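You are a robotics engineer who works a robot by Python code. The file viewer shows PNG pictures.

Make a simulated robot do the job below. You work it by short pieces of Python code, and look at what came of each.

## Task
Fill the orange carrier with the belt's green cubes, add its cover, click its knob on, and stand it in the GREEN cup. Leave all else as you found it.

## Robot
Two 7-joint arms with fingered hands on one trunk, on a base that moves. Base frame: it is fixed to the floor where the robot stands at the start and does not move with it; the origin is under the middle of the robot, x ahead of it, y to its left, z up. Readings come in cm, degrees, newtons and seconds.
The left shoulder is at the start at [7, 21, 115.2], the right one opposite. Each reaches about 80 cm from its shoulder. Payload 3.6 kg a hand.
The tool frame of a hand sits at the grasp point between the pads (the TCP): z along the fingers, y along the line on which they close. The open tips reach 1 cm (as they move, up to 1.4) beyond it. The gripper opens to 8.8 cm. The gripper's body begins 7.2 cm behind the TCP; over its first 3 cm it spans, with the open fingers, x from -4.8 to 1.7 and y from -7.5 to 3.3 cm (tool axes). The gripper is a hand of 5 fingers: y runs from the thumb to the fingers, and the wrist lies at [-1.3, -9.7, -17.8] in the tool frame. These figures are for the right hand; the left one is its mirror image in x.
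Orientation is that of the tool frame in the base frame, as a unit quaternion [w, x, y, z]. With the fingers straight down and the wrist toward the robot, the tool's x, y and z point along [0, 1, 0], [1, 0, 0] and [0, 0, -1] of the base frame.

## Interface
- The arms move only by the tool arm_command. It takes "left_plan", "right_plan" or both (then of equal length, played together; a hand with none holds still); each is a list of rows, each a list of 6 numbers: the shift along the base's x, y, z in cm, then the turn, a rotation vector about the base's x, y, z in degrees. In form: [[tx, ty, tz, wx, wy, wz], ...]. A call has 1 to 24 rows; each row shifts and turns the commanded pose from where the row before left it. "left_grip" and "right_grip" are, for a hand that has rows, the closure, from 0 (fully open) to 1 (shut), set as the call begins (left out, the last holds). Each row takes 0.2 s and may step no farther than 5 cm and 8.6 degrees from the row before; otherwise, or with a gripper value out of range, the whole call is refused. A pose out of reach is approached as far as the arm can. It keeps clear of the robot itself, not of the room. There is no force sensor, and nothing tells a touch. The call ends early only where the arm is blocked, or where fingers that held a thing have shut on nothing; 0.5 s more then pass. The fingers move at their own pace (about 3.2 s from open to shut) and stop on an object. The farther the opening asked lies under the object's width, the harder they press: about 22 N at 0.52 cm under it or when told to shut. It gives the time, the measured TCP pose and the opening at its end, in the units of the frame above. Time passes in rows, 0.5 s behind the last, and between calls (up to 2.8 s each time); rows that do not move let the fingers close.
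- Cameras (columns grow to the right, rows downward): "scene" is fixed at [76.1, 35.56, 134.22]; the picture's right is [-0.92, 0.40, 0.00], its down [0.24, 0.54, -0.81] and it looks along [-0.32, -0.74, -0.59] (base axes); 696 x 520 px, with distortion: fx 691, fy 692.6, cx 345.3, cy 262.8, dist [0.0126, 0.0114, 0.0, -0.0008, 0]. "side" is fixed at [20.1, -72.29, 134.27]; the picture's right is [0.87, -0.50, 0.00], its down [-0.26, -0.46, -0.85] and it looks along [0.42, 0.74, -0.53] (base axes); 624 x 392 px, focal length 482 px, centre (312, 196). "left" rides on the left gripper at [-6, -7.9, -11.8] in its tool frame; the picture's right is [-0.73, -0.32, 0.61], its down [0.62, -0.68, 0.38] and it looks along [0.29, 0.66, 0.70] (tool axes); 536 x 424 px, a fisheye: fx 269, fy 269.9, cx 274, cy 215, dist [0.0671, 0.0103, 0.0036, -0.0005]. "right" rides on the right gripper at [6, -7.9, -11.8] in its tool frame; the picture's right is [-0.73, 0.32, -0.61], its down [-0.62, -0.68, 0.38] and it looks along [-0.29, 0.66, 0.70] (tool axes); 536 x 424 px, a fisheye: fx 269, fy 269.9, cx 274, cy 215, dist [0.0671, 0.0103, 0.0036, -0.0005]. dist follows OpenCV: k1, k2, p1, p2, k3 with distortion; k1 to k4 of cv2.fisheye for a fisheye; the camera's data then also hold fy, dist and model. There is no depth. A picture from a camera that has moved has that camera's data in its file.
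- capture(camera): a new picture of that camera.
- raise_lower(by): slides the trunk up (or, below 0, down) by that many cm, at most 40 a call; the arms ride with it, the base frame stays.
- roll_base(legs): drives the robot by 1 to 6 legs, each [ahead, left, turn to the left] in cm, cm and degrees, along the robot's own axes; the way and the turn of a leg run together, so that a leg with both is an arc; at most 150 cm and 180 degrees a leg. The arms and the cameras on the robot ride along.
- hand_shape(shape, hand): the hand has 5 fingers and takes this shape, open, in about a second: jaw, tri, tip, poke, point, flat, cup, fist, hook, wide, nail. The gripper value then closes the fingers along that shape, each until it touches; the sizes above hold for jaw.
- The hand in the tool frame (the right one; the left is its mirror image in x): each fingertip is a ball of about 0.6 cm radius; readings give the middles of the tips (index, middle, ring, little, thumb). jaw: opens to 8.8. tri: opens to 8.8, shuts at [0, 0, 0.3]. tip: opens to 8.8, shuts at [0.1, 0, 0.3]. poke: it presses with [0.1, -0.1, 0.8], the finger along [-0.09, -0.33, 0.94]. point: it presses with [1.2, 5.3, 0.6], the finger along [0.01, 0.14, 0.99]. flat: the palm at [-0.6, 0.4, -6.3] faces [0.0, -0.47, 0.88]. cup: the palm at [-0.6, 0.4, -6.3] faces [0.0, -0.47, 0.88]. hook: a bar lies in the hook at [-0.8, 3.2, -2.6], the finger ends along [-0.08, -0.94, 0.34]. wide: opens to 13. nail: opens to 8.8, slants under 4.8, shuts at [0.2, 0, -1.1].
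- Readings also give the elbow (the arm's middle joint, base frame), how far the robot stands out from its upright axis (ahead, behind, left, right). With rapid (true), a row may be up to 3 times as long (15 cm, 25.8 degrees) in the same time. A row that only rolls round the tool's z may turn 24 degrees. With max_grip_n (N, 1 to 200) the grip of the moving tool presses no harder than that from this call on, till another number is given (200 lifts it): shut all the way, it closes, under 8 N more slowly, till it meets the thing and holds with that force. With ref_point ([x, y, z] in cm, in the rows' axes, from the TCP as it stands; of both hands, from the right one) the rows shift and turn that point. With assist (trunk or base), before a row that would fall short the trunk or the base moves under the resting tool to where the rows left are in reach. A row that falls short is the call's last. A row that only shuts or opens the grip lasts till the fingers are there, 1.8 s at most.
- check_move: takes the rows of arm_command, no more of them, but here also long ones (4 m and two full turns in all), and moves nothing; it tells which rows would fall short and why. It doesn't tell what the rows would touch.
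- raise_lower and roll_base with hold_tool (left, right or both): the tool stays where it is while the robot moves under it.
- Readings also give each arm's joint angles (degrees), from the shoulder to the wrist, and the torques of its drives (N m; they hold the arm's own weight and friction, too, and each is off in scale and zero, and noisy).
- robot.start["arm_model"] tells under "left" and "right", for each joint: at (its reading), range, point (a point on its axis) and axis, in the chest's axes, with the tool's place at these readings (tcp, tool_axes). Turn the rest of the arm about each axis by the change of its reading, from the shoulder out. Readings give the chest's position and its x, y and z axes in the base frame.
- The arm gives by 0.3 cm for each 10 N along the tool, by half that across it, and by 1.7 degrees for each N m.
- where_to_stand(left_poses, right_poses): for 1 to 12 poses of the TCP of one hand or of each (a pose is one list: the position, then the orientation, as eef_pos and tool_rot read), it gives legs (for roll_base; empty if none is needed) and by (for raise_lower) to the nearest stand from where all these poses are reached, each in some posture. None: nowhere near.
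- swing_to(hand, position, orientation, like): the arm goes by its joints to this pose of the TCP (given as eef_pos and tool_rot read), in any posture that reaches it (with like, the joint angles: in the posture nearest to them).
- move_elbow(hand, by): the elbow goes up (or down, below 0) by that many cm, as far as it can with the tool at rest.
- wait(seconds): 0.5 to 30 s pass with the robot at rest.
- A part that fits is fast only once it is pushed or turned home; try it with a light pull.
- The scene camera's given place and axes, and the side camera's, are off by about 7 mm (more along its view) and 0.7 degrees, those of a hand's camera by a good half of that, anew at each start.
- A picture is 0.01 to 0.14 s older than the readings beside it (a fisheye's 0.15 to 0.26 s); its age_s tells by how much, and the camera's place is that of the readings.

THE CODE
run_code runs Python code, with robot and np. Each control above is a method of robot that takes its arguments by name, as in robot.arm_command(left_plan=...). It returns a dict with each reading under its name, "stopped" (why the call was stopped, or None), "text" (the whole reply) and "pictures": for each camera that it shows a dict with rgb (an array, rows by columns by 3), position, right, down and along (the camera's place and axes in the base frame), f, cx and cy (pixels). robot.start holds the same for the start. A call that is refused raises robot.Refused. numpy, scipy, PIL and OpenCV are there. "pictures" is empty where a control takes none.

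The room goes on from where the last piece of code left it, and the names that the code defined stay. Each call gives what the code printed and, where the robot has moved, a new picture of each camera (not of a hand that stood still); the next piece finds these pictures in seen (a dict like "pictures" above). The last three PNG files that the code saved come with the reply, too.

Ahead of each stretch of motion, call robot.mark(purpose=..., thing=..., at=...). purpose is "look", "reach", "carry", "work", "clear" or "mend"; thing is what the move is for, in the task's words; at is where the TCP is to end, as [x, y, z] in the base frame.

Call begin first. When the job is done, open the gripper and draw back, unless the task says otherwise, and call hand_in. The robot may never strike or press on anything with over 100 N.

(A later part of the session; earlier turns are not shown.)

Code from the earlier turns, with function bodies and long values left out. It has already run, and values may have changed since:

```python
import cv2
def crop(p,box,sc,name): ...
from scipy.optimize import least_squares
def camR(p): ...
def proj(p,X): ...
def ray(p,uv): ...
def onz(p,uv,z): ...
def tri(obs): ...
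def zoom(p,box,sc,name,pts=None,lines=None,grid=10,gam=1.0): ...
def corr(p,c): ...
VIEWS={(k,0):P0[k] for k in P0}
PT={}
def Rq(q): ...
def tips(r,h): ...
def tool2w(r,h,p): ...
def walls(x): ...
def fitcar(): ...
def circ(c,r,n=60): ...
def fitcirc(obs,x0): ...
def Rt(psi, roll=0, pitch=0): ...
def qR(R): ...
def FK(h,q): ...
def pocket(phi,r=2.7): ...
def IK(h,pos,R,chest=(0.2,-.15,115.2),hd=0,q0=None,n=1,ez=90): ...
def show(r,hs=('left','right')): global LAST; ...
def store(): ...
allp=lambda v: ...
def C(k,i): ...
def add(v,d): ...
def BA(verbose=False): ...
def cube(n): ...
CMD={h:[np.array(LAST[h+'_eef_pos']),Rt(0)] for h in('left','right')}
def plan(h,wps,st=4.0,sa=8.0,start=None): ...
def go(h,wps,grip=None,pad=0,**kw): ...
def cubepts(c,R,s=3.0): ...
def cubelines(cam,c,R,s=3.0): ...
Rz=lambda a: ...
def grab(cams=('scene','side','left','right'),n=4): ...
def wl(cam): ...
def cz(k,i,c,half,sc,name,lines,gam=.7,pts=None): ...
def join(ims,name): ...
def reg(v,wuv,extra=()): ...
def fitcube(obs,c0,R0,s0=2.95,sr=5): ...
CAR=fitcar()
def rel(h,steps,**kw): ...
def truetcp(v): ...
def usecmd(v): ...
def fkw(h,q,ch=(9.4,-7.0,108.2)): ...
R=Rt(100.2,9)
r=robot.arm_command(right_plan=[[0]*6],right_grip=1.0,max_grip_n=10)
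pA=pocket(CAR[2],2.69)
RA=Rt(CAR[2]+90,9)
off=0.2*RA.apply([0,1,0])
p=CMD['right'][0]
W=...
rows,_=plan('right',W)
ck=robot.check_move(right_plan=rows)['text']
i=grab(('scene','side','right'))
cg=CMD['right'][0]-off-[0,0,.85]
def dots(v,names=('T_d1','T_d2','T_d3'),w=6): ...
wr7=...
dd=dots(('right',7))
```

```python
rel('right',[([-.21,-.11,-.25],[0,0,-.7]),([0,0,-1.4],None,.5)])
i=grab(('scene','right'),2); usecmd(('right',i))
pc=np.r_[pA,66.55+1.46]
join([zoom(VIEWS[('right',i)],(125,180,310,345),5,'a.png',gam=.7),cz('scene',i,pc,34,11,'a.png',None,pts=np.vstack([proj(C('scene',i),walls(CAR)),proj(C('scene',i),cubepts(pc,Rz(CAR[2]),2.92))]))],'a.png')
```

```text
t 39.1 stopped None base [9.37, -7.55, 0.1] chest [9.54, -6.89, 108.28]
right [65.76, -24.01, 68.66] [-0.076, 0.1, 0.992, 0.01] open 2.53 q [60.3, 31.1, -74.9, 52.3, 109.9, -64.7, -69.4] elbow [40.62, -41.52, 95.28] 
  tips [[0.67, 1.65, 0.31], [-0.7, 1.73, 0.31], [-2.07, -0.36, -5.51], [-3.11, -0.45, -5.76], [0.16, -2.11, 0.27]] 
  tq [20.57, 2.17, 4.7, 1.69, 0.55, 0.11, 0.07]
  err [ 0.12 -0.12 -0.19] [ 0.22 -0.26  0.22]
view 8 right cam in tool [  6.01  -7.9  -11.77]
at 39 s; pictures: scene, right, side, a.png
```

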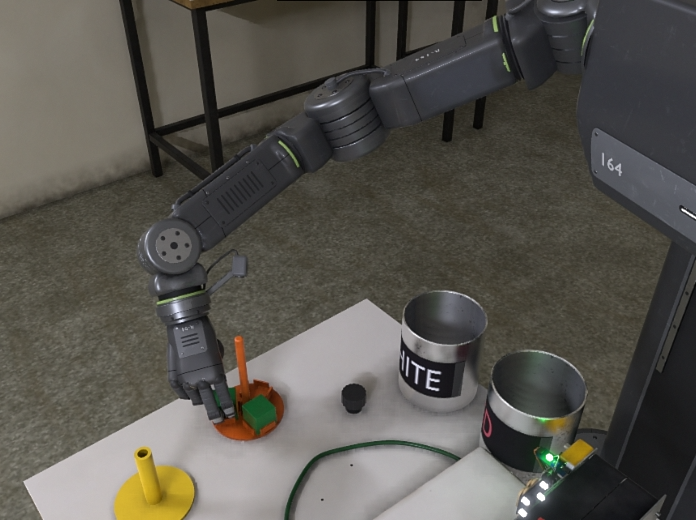

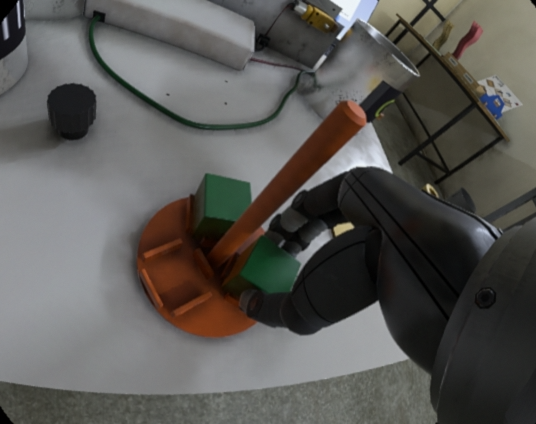

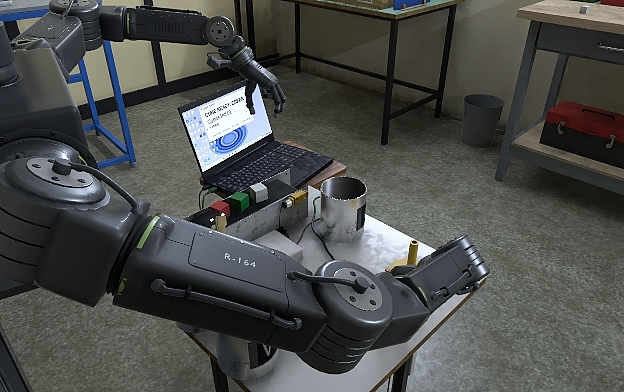

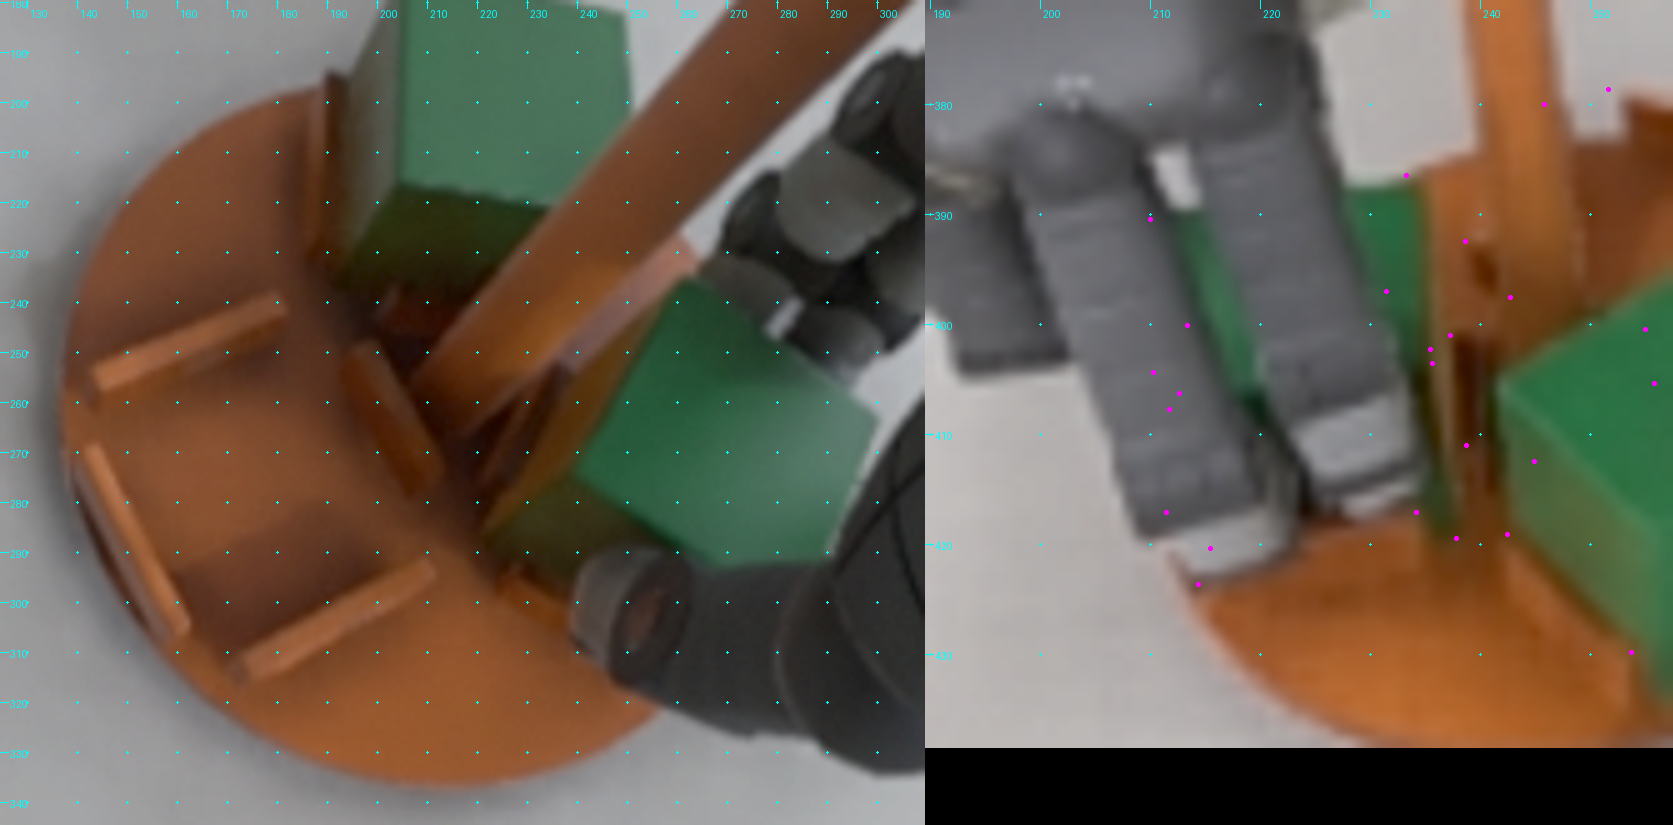

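```python
robot.mark(purpose='clear',thing='green cube',at=[67,-19,82])
r=robot.arm_command(right_plan=[[0]*6],right_grip=0.5); show(r,('right',))
p,R=CMD['right']; R2=Rt(121.5,9); g2=np.array([50.58,13.18,0])+.12*R2.apply([0,1,0])
W=[(p+[.4,-.05,3],None,3),([67.5,-23.5,77],None),([66.5,-18,83],Rt(84,9))]
W2=[(g2+[0,0,85],R2),(g2+[0,0,80.3],None,2.5)]
rows,_=plan('right',W+W2+[(g2+[0,0,77.4],None)]); ck=robot.check_move(right_plan=rows)['text']; print(len(rows),ck)
if 'every row is in reach' in ck:
    go('right',W)
    robot.mark(purpose='reach',thing='green cube',at=[50.5,13.3,77.5])
    go('right',W2)
    i=grab(('scene','side','right','left')); usecmd(('right',i))
    c,a,_=cube('g2')
    zoom(VIEWS[('right',i)],(130,190,330,345),6,'a.png',lines=cubelines(C('right',i),c-[0,0,1.46],Rz(a),2.92),gam=.6)
    zoom(VIEWS[('scene',i)],(200,325,295,445),10,'b.png',pts=np.vstack([proj(C('scene',i),walls(CAR)),proj(C('scene',i),cubepts(pc,Rz(CAR[2]),2.92))]),gam=.8)
```

```text
t 41.0 stopped None base [9.37, -7.55, 0.1] chest [9.55, -6.89, 108.28]
right [65.77, -24.02, 68.67] [-0.076, 0.1, 0.992, 0.01] open 4.41 q [60.3, 31.1, -74.9, 52.3, 109.9, -64.7, -69.4] elbow [40.62, -41.52, 95.28] 
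  tips [[0.73, 2.71, 0.22], [-0.74, 2.84, 0.22], [-2.11, -0.56, -4.72], [-3.0, -0.72, -5.21], [0.02, -2.87, 0.35]] 
  tq [20.54, 1.77, 4.7, 1.54, 0.58, 0.09, 0.04]
19 every row is in reach
right fingertips at the last pose, as now bent (base frame): [[48.6, 15.3, 77.0], [49.8, 16.1, 76.8], [53.3, 14.4, 81.5], [54.3, 14.7, 81.9], [52.2, 10.8, 76.9]]
t 42.9 stopped None base [9.37, -7.55, 0.1] chest [9.54, -6.86, 108.3]
right [66.71, -18.09, 82.94] [-0.076, 0.052, 0.996, 0.0] open 4.41 q [76.1, 30.8, -79.3, 64.1, 112.7, -72.2, -55.0] elbow [43.4, -41.0, 102.3] 
  tips [[0.73, 2.71, 0.22], [-0.74, 2.84, 0.22], [-2.05, -0.59, -4.67], [-3.0, -0.72, -5.21], [0.02, -2.87, 0.35]] 
  tq [22.35, 0.47, 5.48, 1.08, 0.62, 0.1, 0.0]
  err [ 0.21 -0.09 -0.06] [-0.48 -0.25  0.06]
t 45.7 stopped None base [9.37, -7.55, 0.1] chest [9.53, -6.64, 108.05]
right [50.58, 13.43, 80.11] [-0.077, -0.271, 0.959, -0.02] open 4.41 q [77.1, -13.0, -91.7, 52.7, 116.1, -70.4, -60.7] elbow [44.5, -18.11, 101.44] 
  tips [[0.73, 2.71, 0.22], [-0.74, 2.84, 0.22], [-2.05, -0.59, -4.67], [-3.0, -0.72, -5.21], [0.02, -2.87, 0.35]] 
  tq [19.05, -1.2, 5.2, 1.04, 0.5, 0.23, 0.0]
  err [ 0.06  0.15 -0.19] [0.1  0.21 0.04]
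view 9 right cam in tool [  6.17  -8.02 -11.7 ]
view 9 left cam in tool [ -6.03  -8.14 -11.94]
at 46 s; pictures: scene, right, side, a.png, b.png
```

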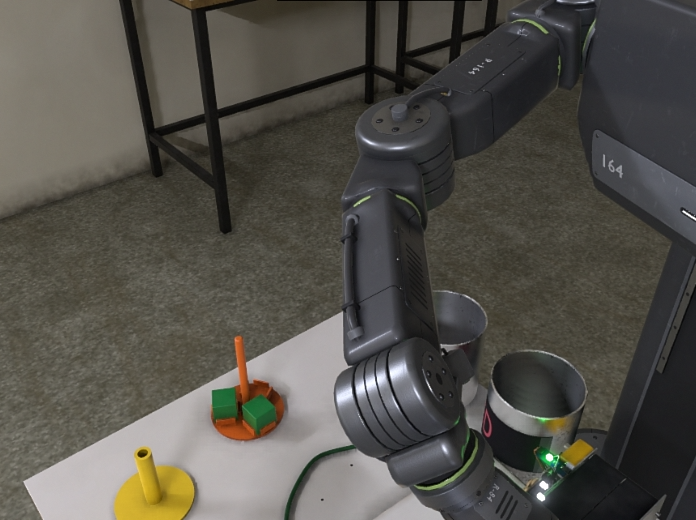

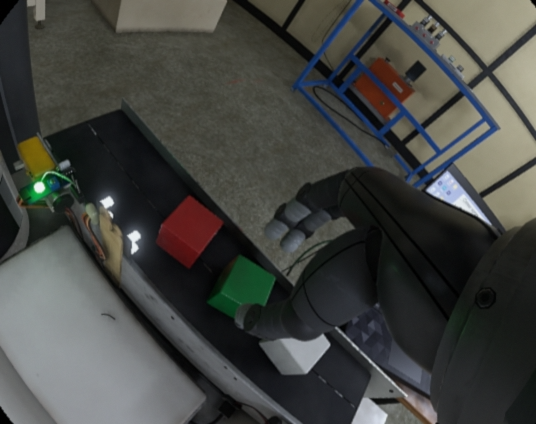

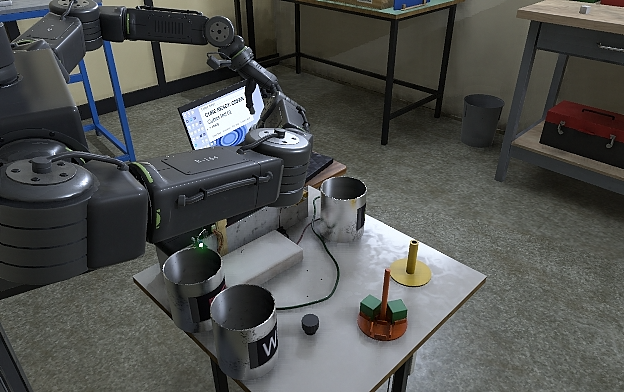

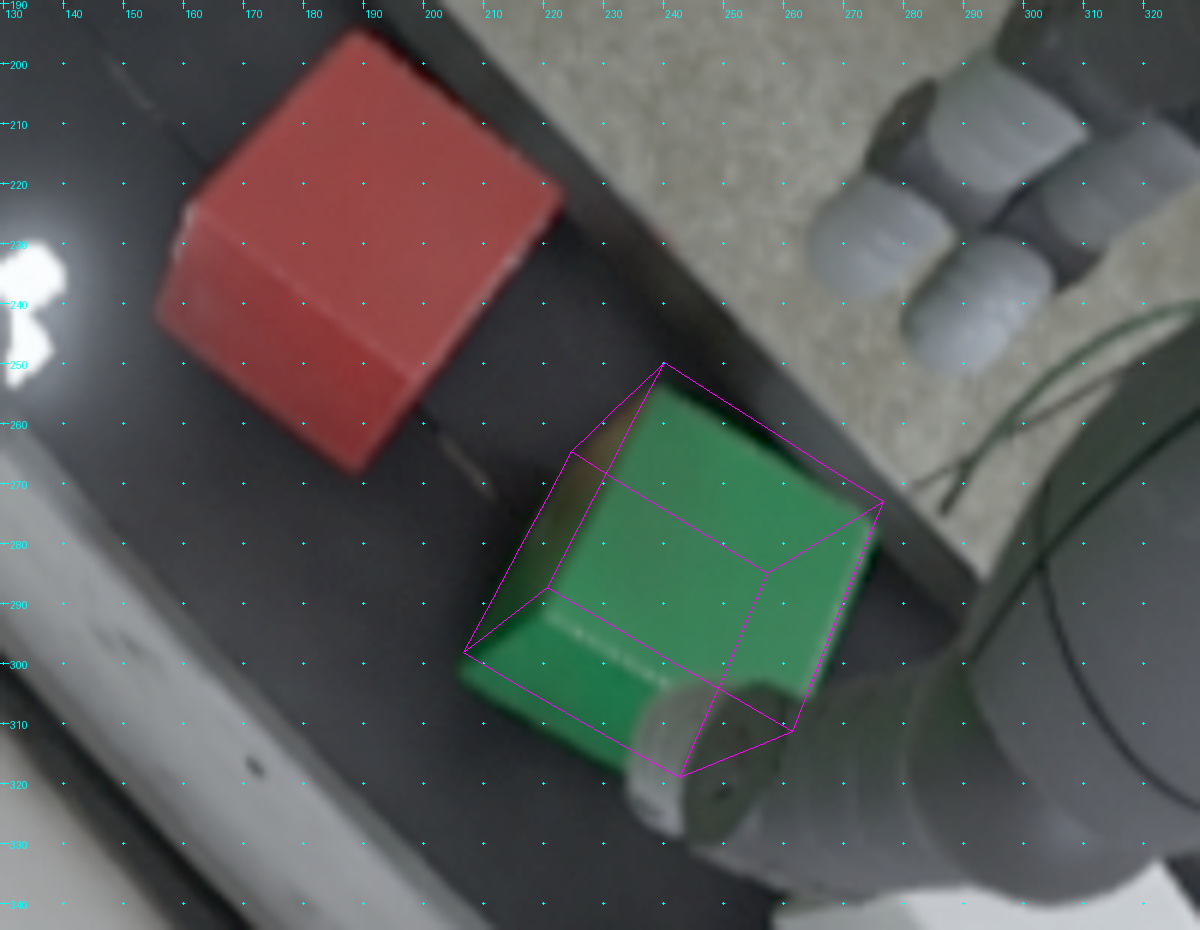

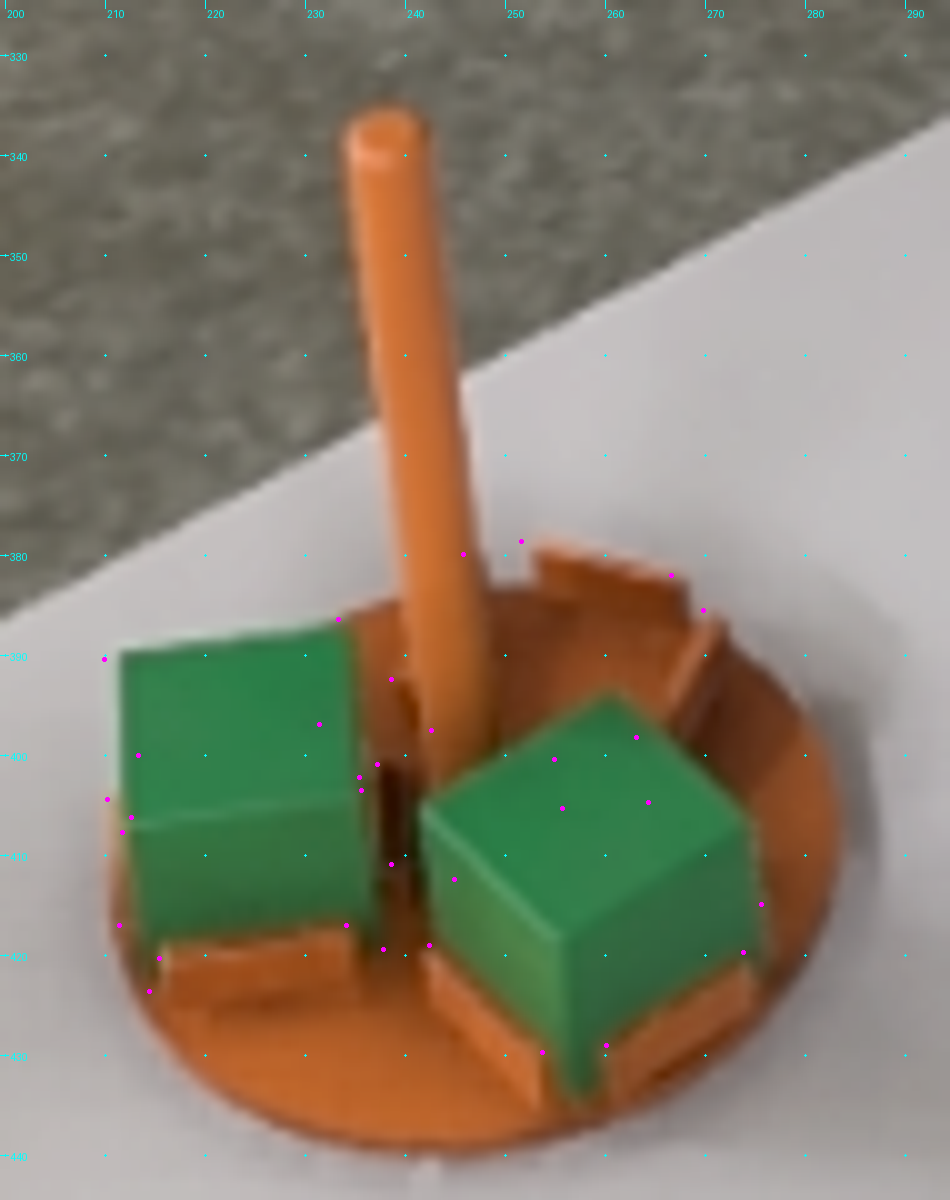

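```python
d=-.2*R2.apply([0,1,0])
rel('right',[(d+[0,0,-1],None),([0,0,-1.8],None,1)])
r=robot.arm_command(right_plan=[[0]*6],right_grip=1.0,max_grip_n=10); show(r,('right',))
i=grab(('right','side'),3)
zoom(VIEWS[('right',i)],(190,190,330,345),6,'a.png',gam=.6)
zoom(VIEWS[('side',i)],(350,262,415,345),13,'b.png',gam=.8,pts=proj(C('side',i),walls(CAR)))
def fitpose(wo,posts={}):
    idx={v:[np.argmin(np.linalg.norm(proj(C(*v),walls(CAR))-uv,axis=1)) for uv in L] for v,L in wo.items()}
    s=least_squares(lambda x:np.concatenate([(proj(C(*v),walls(np.r_[x,CAR[3:]]))[idx[v]]-np.array(L)).ravel() for v,L in wo.items()]+[2*(proj(C(*v),[x[0],x[1],PT['post'][2]])[0]-uv) for v,uv in posts.items()]),CAR[:3],loss='soft_l1')
    print(s.x,np.std(s.fun)); return np.r_[s.x,CAR[3:]]
CAR=fitpose({('scene',9):[(253.3,378.4),(268.2,382.3),(271.2,386.3),(215.7,419.6),(234.5,416.8),(242.3,419.5),(274,420)]},{('scene',9):(238.3,338)})
print(PT['post'])
```

```text
t 46.8 stopped None base [9.37, -7.55, 0.1] chest [9.55, -6.65, 108.05]
right [50.82, 13.3, 77.33] [-0.077, -0.27, 0.96, -0.02] open 4.41 q [73.9, -14.2, -92.2, 48.8, 114.7, -69.9, -64.0] elbow [44.07, -17.64, 99.88] 
  tips [[0.73, 2.71, 0.22], [-0.74, 2.84, 0.22], [-2.05, -0.59, -4.67], [-3.0, -0.72, -5.21], [0.02, -2.87, 0.35]] 
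  tq [18.95, -2.3, 4.83, 1.11, 0.51, 0.21, 0.03]
  err [ 0.2   0.19 -0.17] [ 0.09  0.2  -0.1 ]
t 48.5 stopped None base [9.37, -7.55, 0.1] chest [9.54, -6.65, 108.05]
right [50.81, 13.31, 77.33] [-0.076, -0.27, 0.96, -0.02] open 2.46 q [73.9, -14.1, -92.2, 48.9, 114.7, -69.8, -64.0] elbow [44.07, -17.64, 99.88] 
  tips [[0.75, 1.67, 0.34], [-0.72, 1.86, 0.33], [-2.1, -0.62, -5.16], [-3.09, -0.63, -5.56], [0.0, -1.94, 0.17]] 
  tq [19.5, -1.98, 4.88, 1.11, 0.58, 0.08, 0.04]
view 10 right cam in tool [  6.07  -8.08 -11.61]
[ 63.08 -23.43 -12.75] 0.2386118917788696
[ 63.16 -23.5   78.79]
at 48 s; pictures: scene, right, side, a.png, b.png
```

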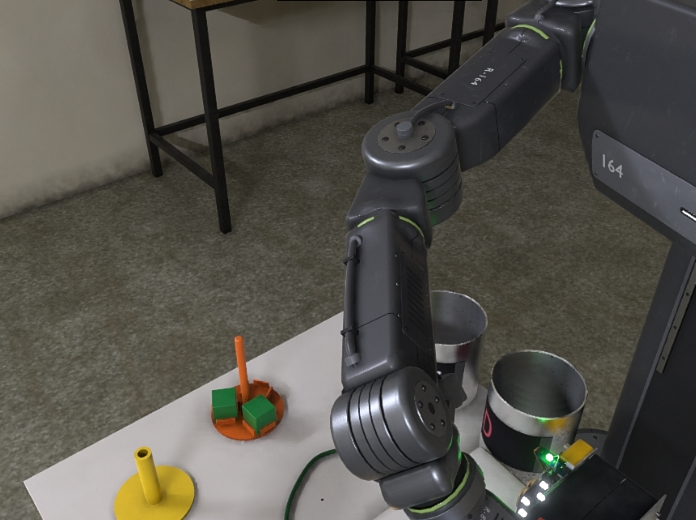

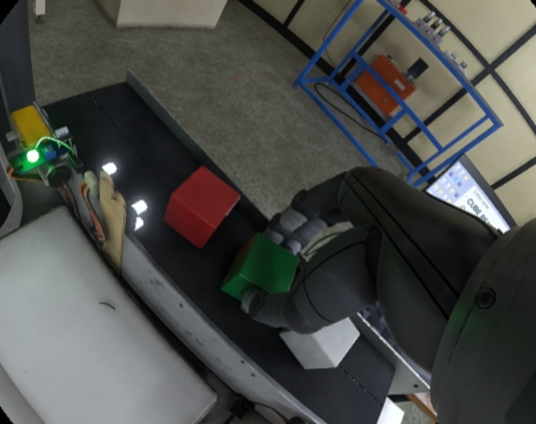

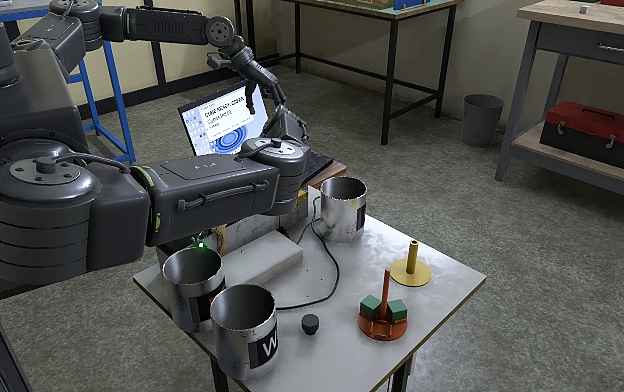

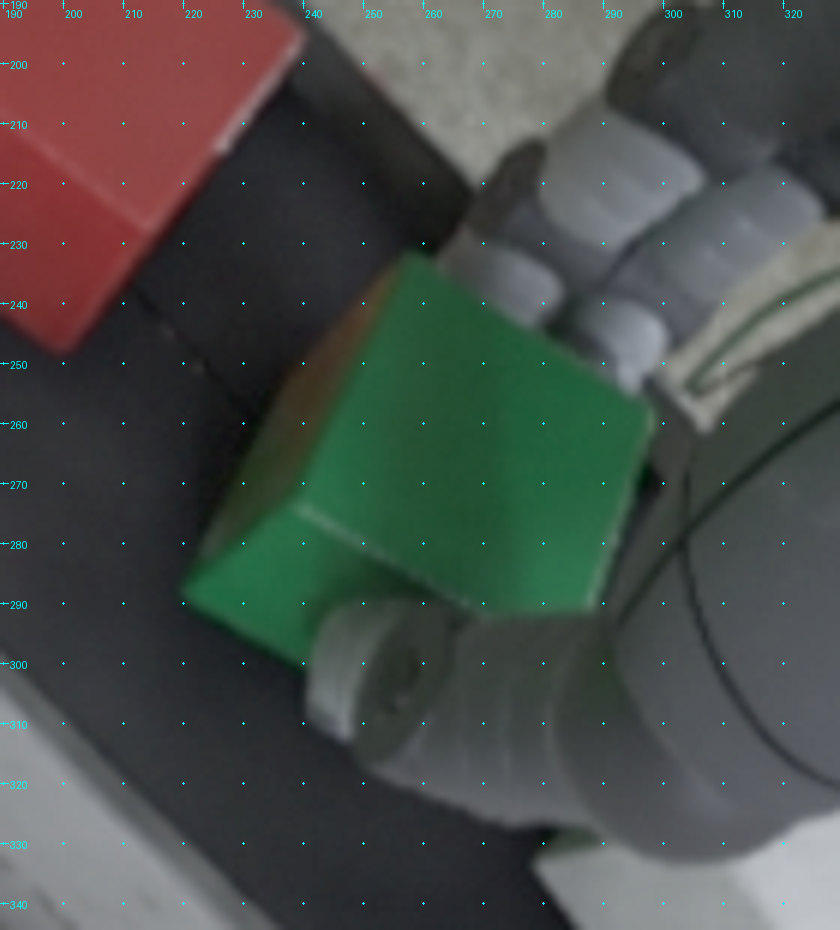

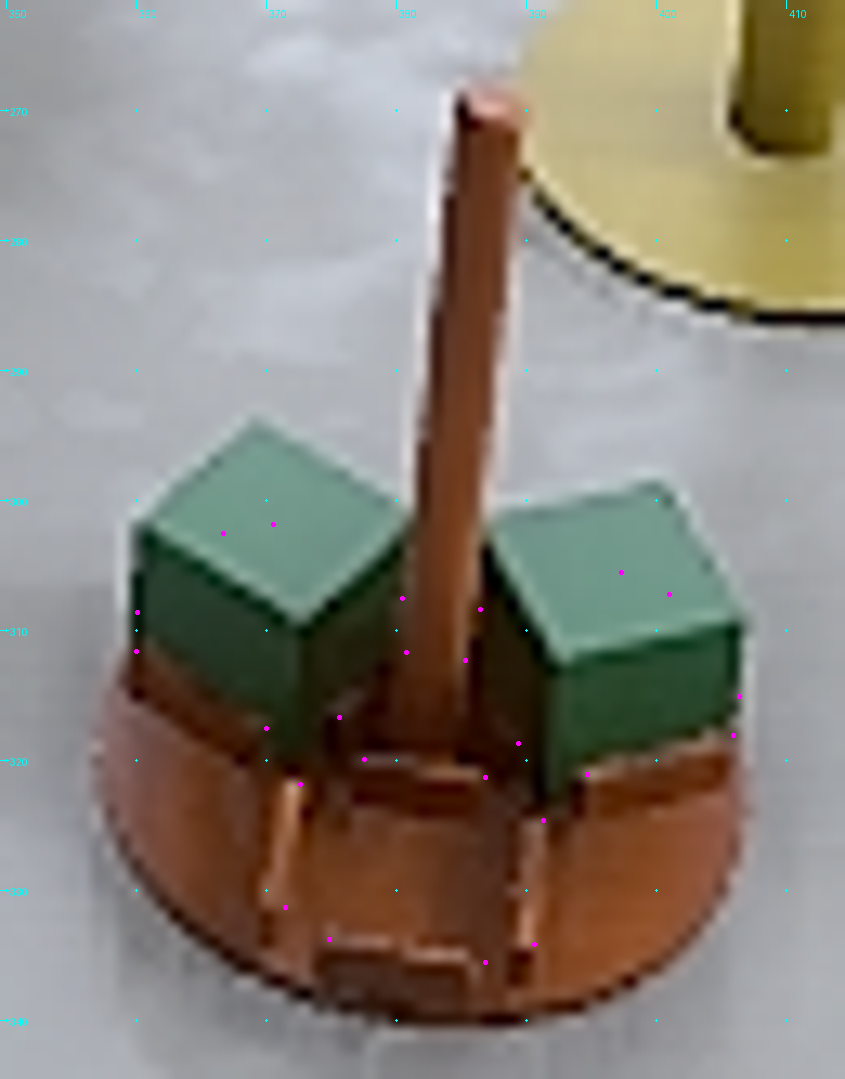

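```python
pC=pocket(CAR[2]-120,2.69); RC=Rt(CAR[2]-30,9); off=0.1*RC.apply([0,1,0])
robot.mark(purpose='carry',thing='green cube',at=[*map(float,pC),68.9])
CMD['right'][0]=CMD['right'][0]+[.12,0,0]
p=CMD['right'][0]
W=[(p+[0,0,3.4],None,1.7),(p+[.3,-2,6.2],Rt(114,9)),([57,-17,84],Rt(10,9)),([58.7,-28,80],Rt(-36,9))]
W2=[([59.7,-27,74],RC),(np.r_[pC,70.5]+off,None,2.2)]
rows,_=plan('right',W); ck=robot.check_move(right_plan=rows)['text']; print(len(rows),ck)
rows,_=plan('right',W+W2,8,16); ck2=robot.check_move(right_plan=rows)['text']; print(len(rows),ck2)
if 'every row is in reach' in ck and 'every row is in reach' in ck2:
    ok=go('right',W)
    if ok and LAST['right_elbow'][2]>94: go('right',W2)
    i=grab(('scene','side','right')); usecmd(('right',i))
    cg=CMD['right'][0]-off-[0,0,.85]
    zoom(VIEWS[('right',i)],(125,185,310,345),8,'a.png',pts=np.vstack([proj(C('right',i),walls(CAR)),proj(C('right',i),cubepts(cg,Rz(CAR[2]-30),2.92))]),gam=.7)
    join([cz(k,i,cg,h,s,'b.png',None,pts=np.vstack([proj(C(k,i),walls(CAR)),proj(C(k,i),cubepts(cg,Rz(CAR[2]-30),2.92))])) for k,h,s in[('scene',30,13),('side',30,13)]],'b.png')
```

```text
22 every row is in reach
right fingertips at the last pose, as now bent (base frame): [[60.5, -28.3, 79.6], [59.8, -29.5, 79.4], [56.6, -29.9, 84.5], [55.9, -30.6, 84.8], [57.1, -26.7, 79.6]]
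16 every row is in reach
right fingertips at the last pose, as now bent (base frame): [[63.1, -26.1, 70.1], [62.3, -27.2, 69.9], [59.0, -27.2, 75.0], [58.3, -27.8, 75.4], [59.9, -24.1, 70.1]]
t 53.5 stopped None base [9.37, -7.55, 0.1] chest [9.45, -6.96, 108.3]
right [58.75, -27.92, 80.02] [-0.035, 0.887, 0.454, 0.07] open 2.43 q [92.2, 51.9, -114.4, 122.2, 39.8, -78.2, 121.9] elbow [37.1, -50.44, 107.63] 
  tips [[0.74, 1.64, 0.46], [-0.72, 1.86, 0.33], [-2.03, -0.43, -5.51], [-3.09, -0.51, -5.93], [0.09, -1.92, 0.32]] 
  tq [15.22, -0.5, 5.54, 0.94, -0.58, -0.19, 0.04]
  err [0.05 0.08 0.02] [-0.06 -0.06  0.2 ]
t 54.9 stopped None base [9.37, -7.55, 0.1] chest [9.44, -6.99, 108.14]
right [61.29, -25.34, 70.34] [-0.031, 0.914, 0.398, 0.07] open 2.43 q [82.1, 37.4, -118.7, 105.0, 35.4, -75.1, 134.7] elbow [41.45, -44.78, 103.36] 
  tips [[0.74, 1.64, 0.46], [-0.72, 1.86, 0.33], [-2.03, -0.43, -5.51], [-3.09, -0.51, -5.93], [0.09, -1.92, 0.32]] 
  tq [17.39, 0.17, 5.48, 0.59, -0.63, -0.23, 0.1]
  err [-0.04  0.14 -0.16] [-0.12  0.19 -0.19]
view 11 right cam in tool [  5.85  -7.86 -11.67]
at 55 s; pictures: scene, right, side, a.png, b.png
```

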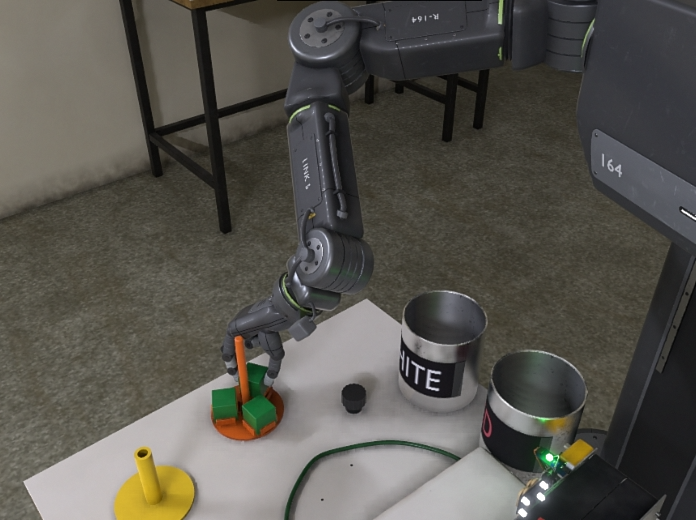

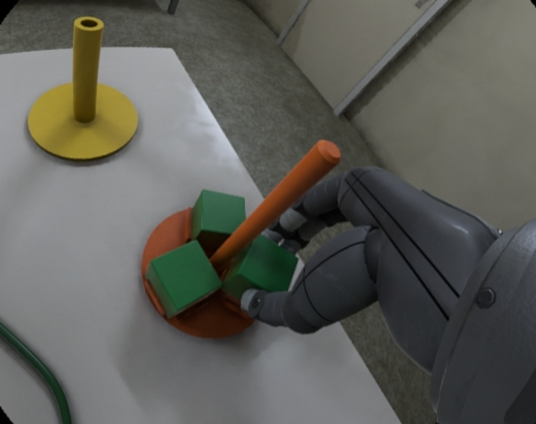

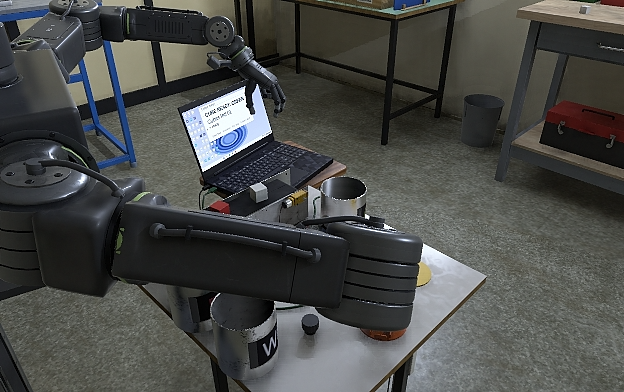

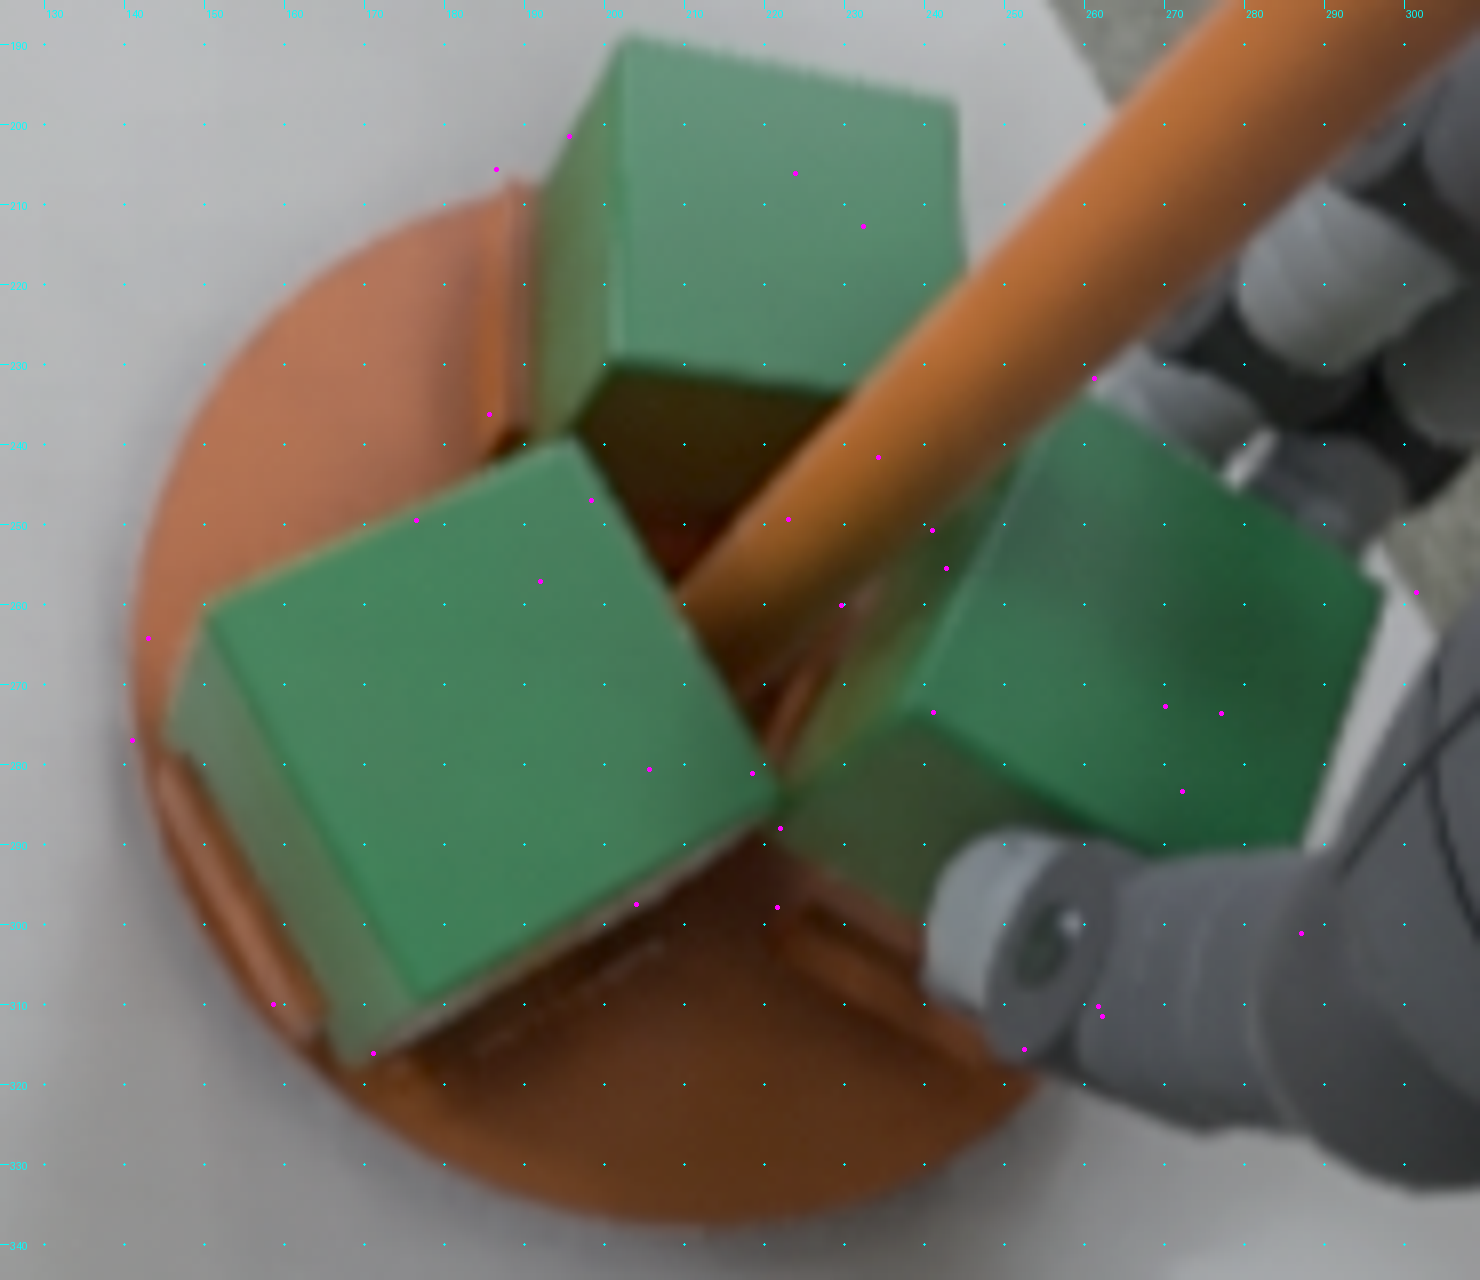

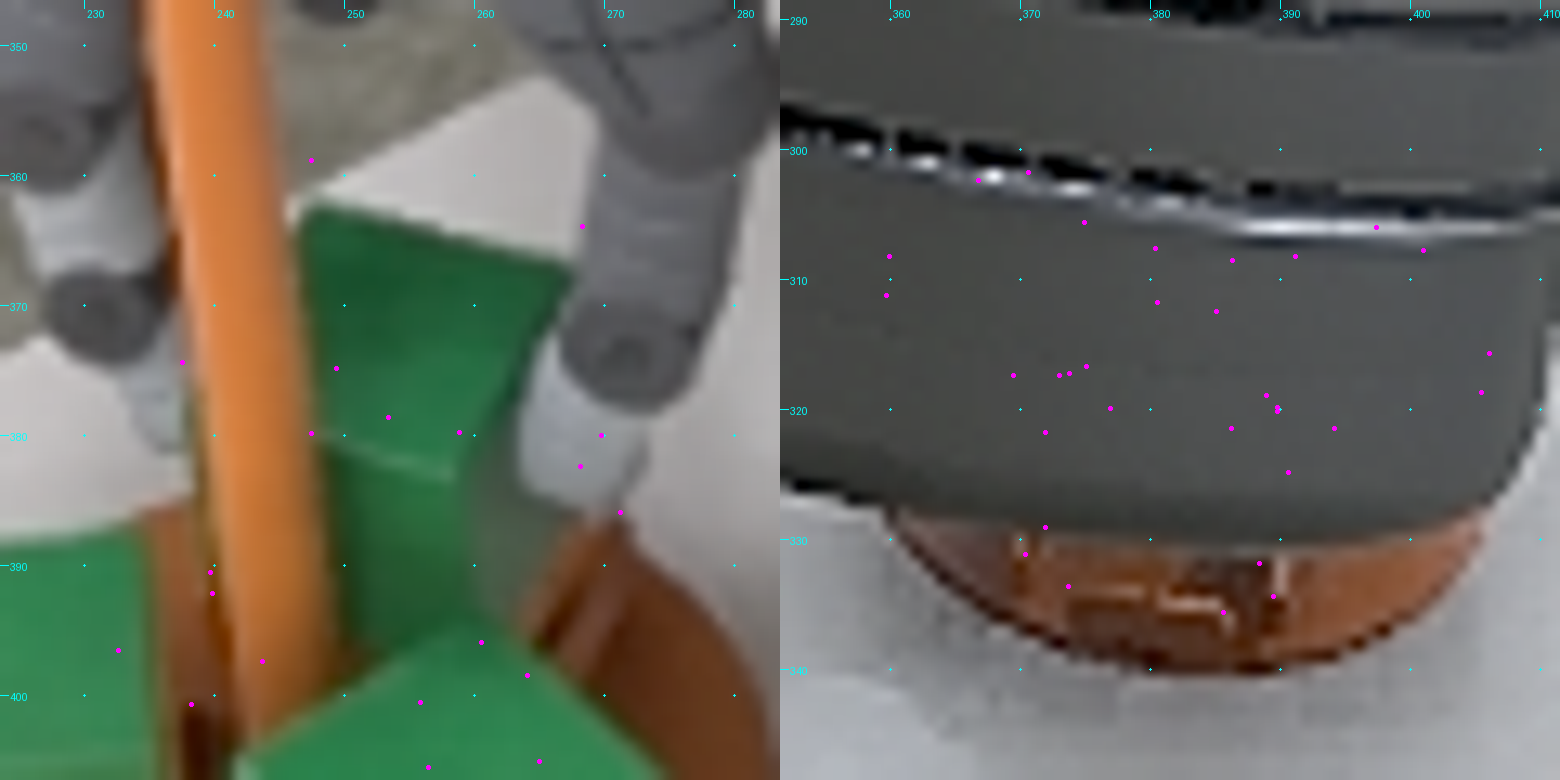

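```python
def shift(va,vb,box):
    a=VIEWS[va]['rgb'][box[1]:box[3],box[0]:box[2]].astype(np.float32); b=VIEWS[vb]['rgb'][box[1]:box[3],box[0]:box[2]].astype(np.float32)
    f=lambda z:(z[...,0]-z[...,1])/(z.sum(2)+30)
    w=np.eye(2,3,dtype=np.float32); cc,w=cv2.findTransformECC(f(a),f(b),w,cv2.MOTION_TRANSLATION); return w[:,2],cc
print(shift(('scene',9),('scene',11),(205,402,290,445)),shift(('scene',0),('scene',9),(228,328,250,360)))
join([zoom(VIEWS[('scene',j)],(205,325,290,445),8,'a.png',gam=.8) for j in(9,11)],'a.png')
PT['post2']=np.r_[CAR[0]-.01,CAR[1]-.03,78.79]
v=('right',11)
join([zoom(VIEWS[v],(20,5,190,170),5,'b.png',pts=allp(v),lines=[proj(C(*v),circ([*PT['tube'][:2],66.5],4.38))]),zoom(VIEWS[v],(295,125,355,185),10,'b.png',pts=proj(C(*v),PT['post2']))],'b.png')
```

```text
(array([ 0.02, -0.05], dtype=float32), 0.9989380383072048) (array([0.72, 0.32], dtype=float32), 0.9957718019979318)
at 55 s; pictures: a.png, b.png
```

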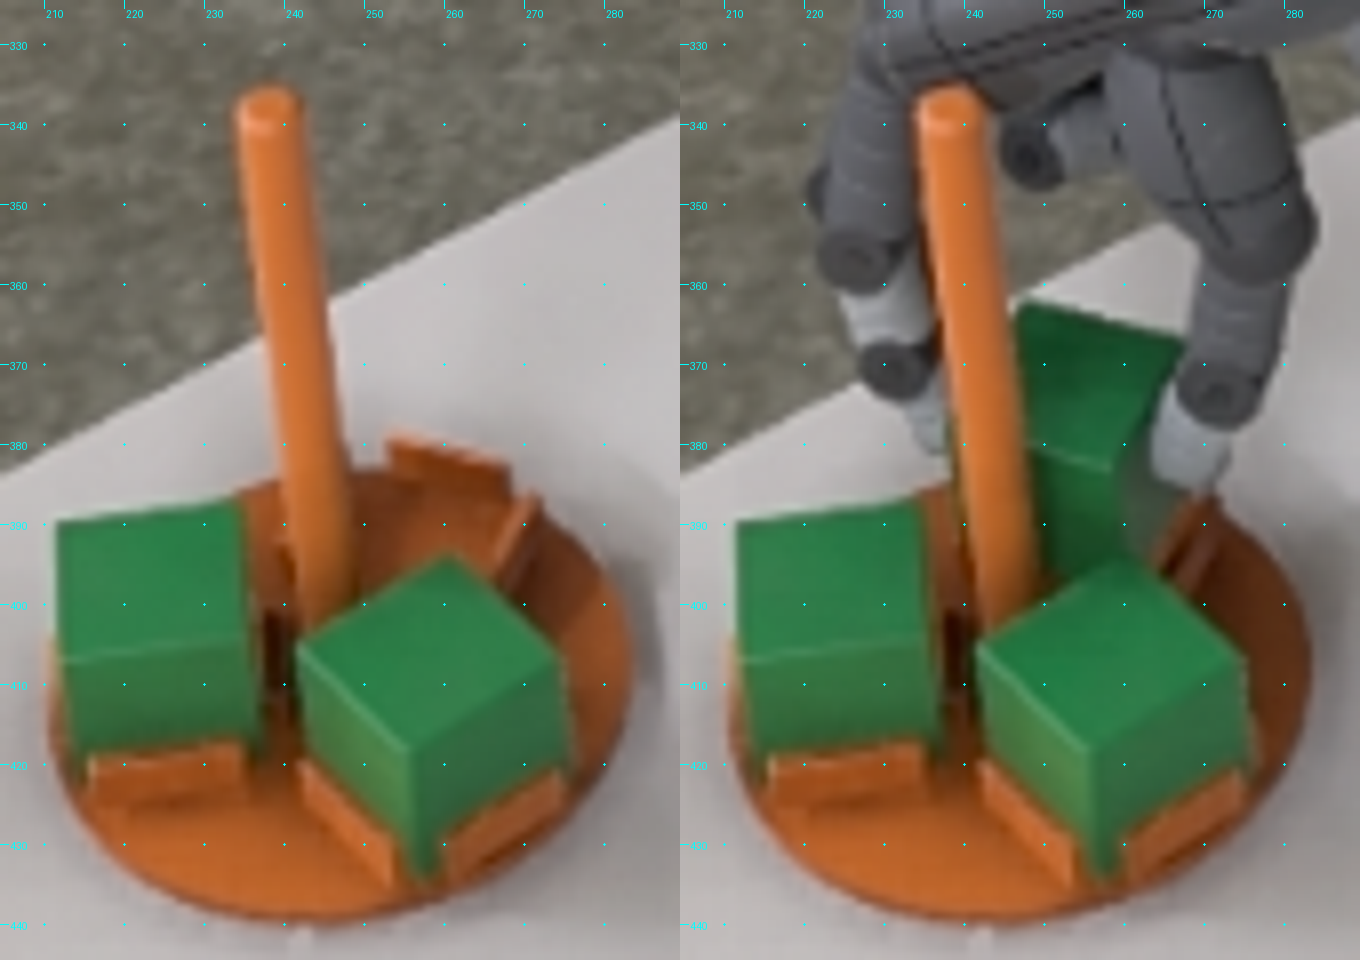

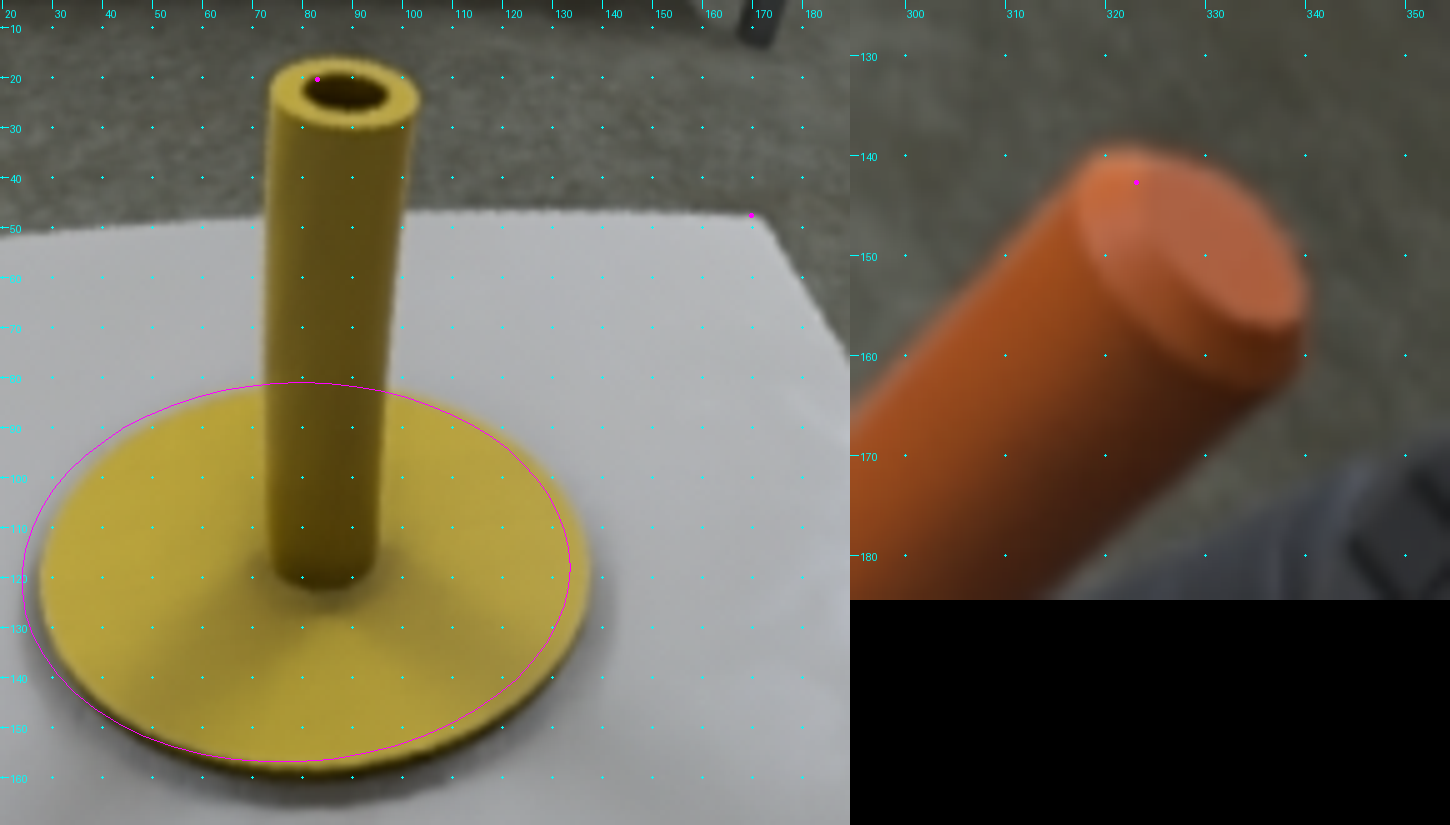

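```python
PT['post2']=np.r_[63.08,-23.43,78.85]
reg(v,[(188.3,207.2),(186.7,238),(145.5,279),(163,312)],[('tube',(88.5,23)),('T_far',(172.3,47.3)),('post2',(331.3,148.8))])
print(truetcp(v)[0],CMD['right'][0])
for n,uv in[('tube',(88.5,23)),('T_far',(172.3,47.3)),('post2',(331.3,148.8))]: print(n,proj(C(*v),PT[n])[0]-uv)
print('disc',[np.linalg.norm(onz(C(*v),uv,66.55)[:2]-CAR[:2]) for uv in[(141.2,268),(211,337.5),(160,222.5),(240,332.5)]])
print('disc7',[np.linalg.norm(onz(C('right',7),uv,66.55)[:2]-[63.17,-23.46]) for uv in[(132.3,268),(203,340.3),(160,216.5),(240,328)]])
x=fitcube({v:[(257.5,231.3),(297.8,258),(238,273.5),(219.7,288)],('scene',11):[(247,362.2),(258.2,383.2)]},cg+[0,.2,-.2],Rz(CAR[2]-30),2.92,2)
print('pocket',pC)
```

```text
reg ('right', 11) [-0.26 -0.2  -0.13 -0.08  0.14 -0.38] rms px 1.0414018453373748
[ 61.45 -25.18  70.48] [ 61.33 -25.48  70.5 ]
tube [-0.93 -1.42]
T_far [0.1  0.96]
post2 [-0.82 -0.31]
disc [np.float64(4.582820207575253), np.float64(4.532056519945372), np.float64(4.6294037321783446), np.float64(4.63234971301227)]
disc7 [np.float64(4.593826351626163), np.float64(4.620093717458668), np.float64(4.6552618585879655), np.float64(4.561500354499495)]
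cube [ 61.52 -25.08  69.55  -0.35   0.37   0.81   2.91] rms 0.36239136007583334 {('right', 11): [np.int64(0), np.int64(1), np.int64(3), np.int64(7)], ('scene', 11): [np.int64(1), np.int64(3)]}
pocket [ 61.26 -25.41]
at 55 s; pictures: none, as the robot has not moved
```

```python
rel('right',[([-.26,-.32,-.1],[0,0,-.7]),([0,0,-1.42],None,.4)])
i=grab(('scene','right'),2); usecmd(('right',i))
pc=np.r_[pC,66.55+1.46]
join([zoom(VIEWS[('right',i)],(125,170,310,345),5,'a.png',gam=.7),cz('scene',i,pc,40,10,'a.png',None,pts=np.vstack([proj(C('scene',i),walls(CAR)),proj(C('scene',i),cubepts(pc,Rz(CAR[2]-30),2.92))]))],'a.png')
print(shift(('scene',9),('scene',i),(205,402,290,445)))
```

```text
t 56.3 stopped None base [9.37, -7.55, 0.1] chest [9.46, -6.99, 108.14]
right [61.31, -25.63, 68.89] [-0.03, 0.916, 0.395, 0.07] open 2.43 q [80.0, 37.1, -118.8, 103.3, 33.9, -74.3, 135.4] elbow [41.67, -44.46, 102.0] 
  tips [[0.74, 1.64, 0.46], [-0.72, 1.86, 0.33], [-2.03, -0.43, -5.51], [-3.09, -0.51, -5.93], [0.09, -1.92, 0.32]] 
  tq [17.26, 0.09, 5.41, 0.81, -0.66, -0.29, 0.09]
  err [ 0.24  0.17 -0.09] [-0.21  0.17  0.1 ]
view 12 right cam in tool [  5.73  -7.83 -11.61]
(array([0.37, 0.2 ], dtype=float32), 0.9985032028109692)
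at 56 s; pictures: scene, right, side, a.png
```

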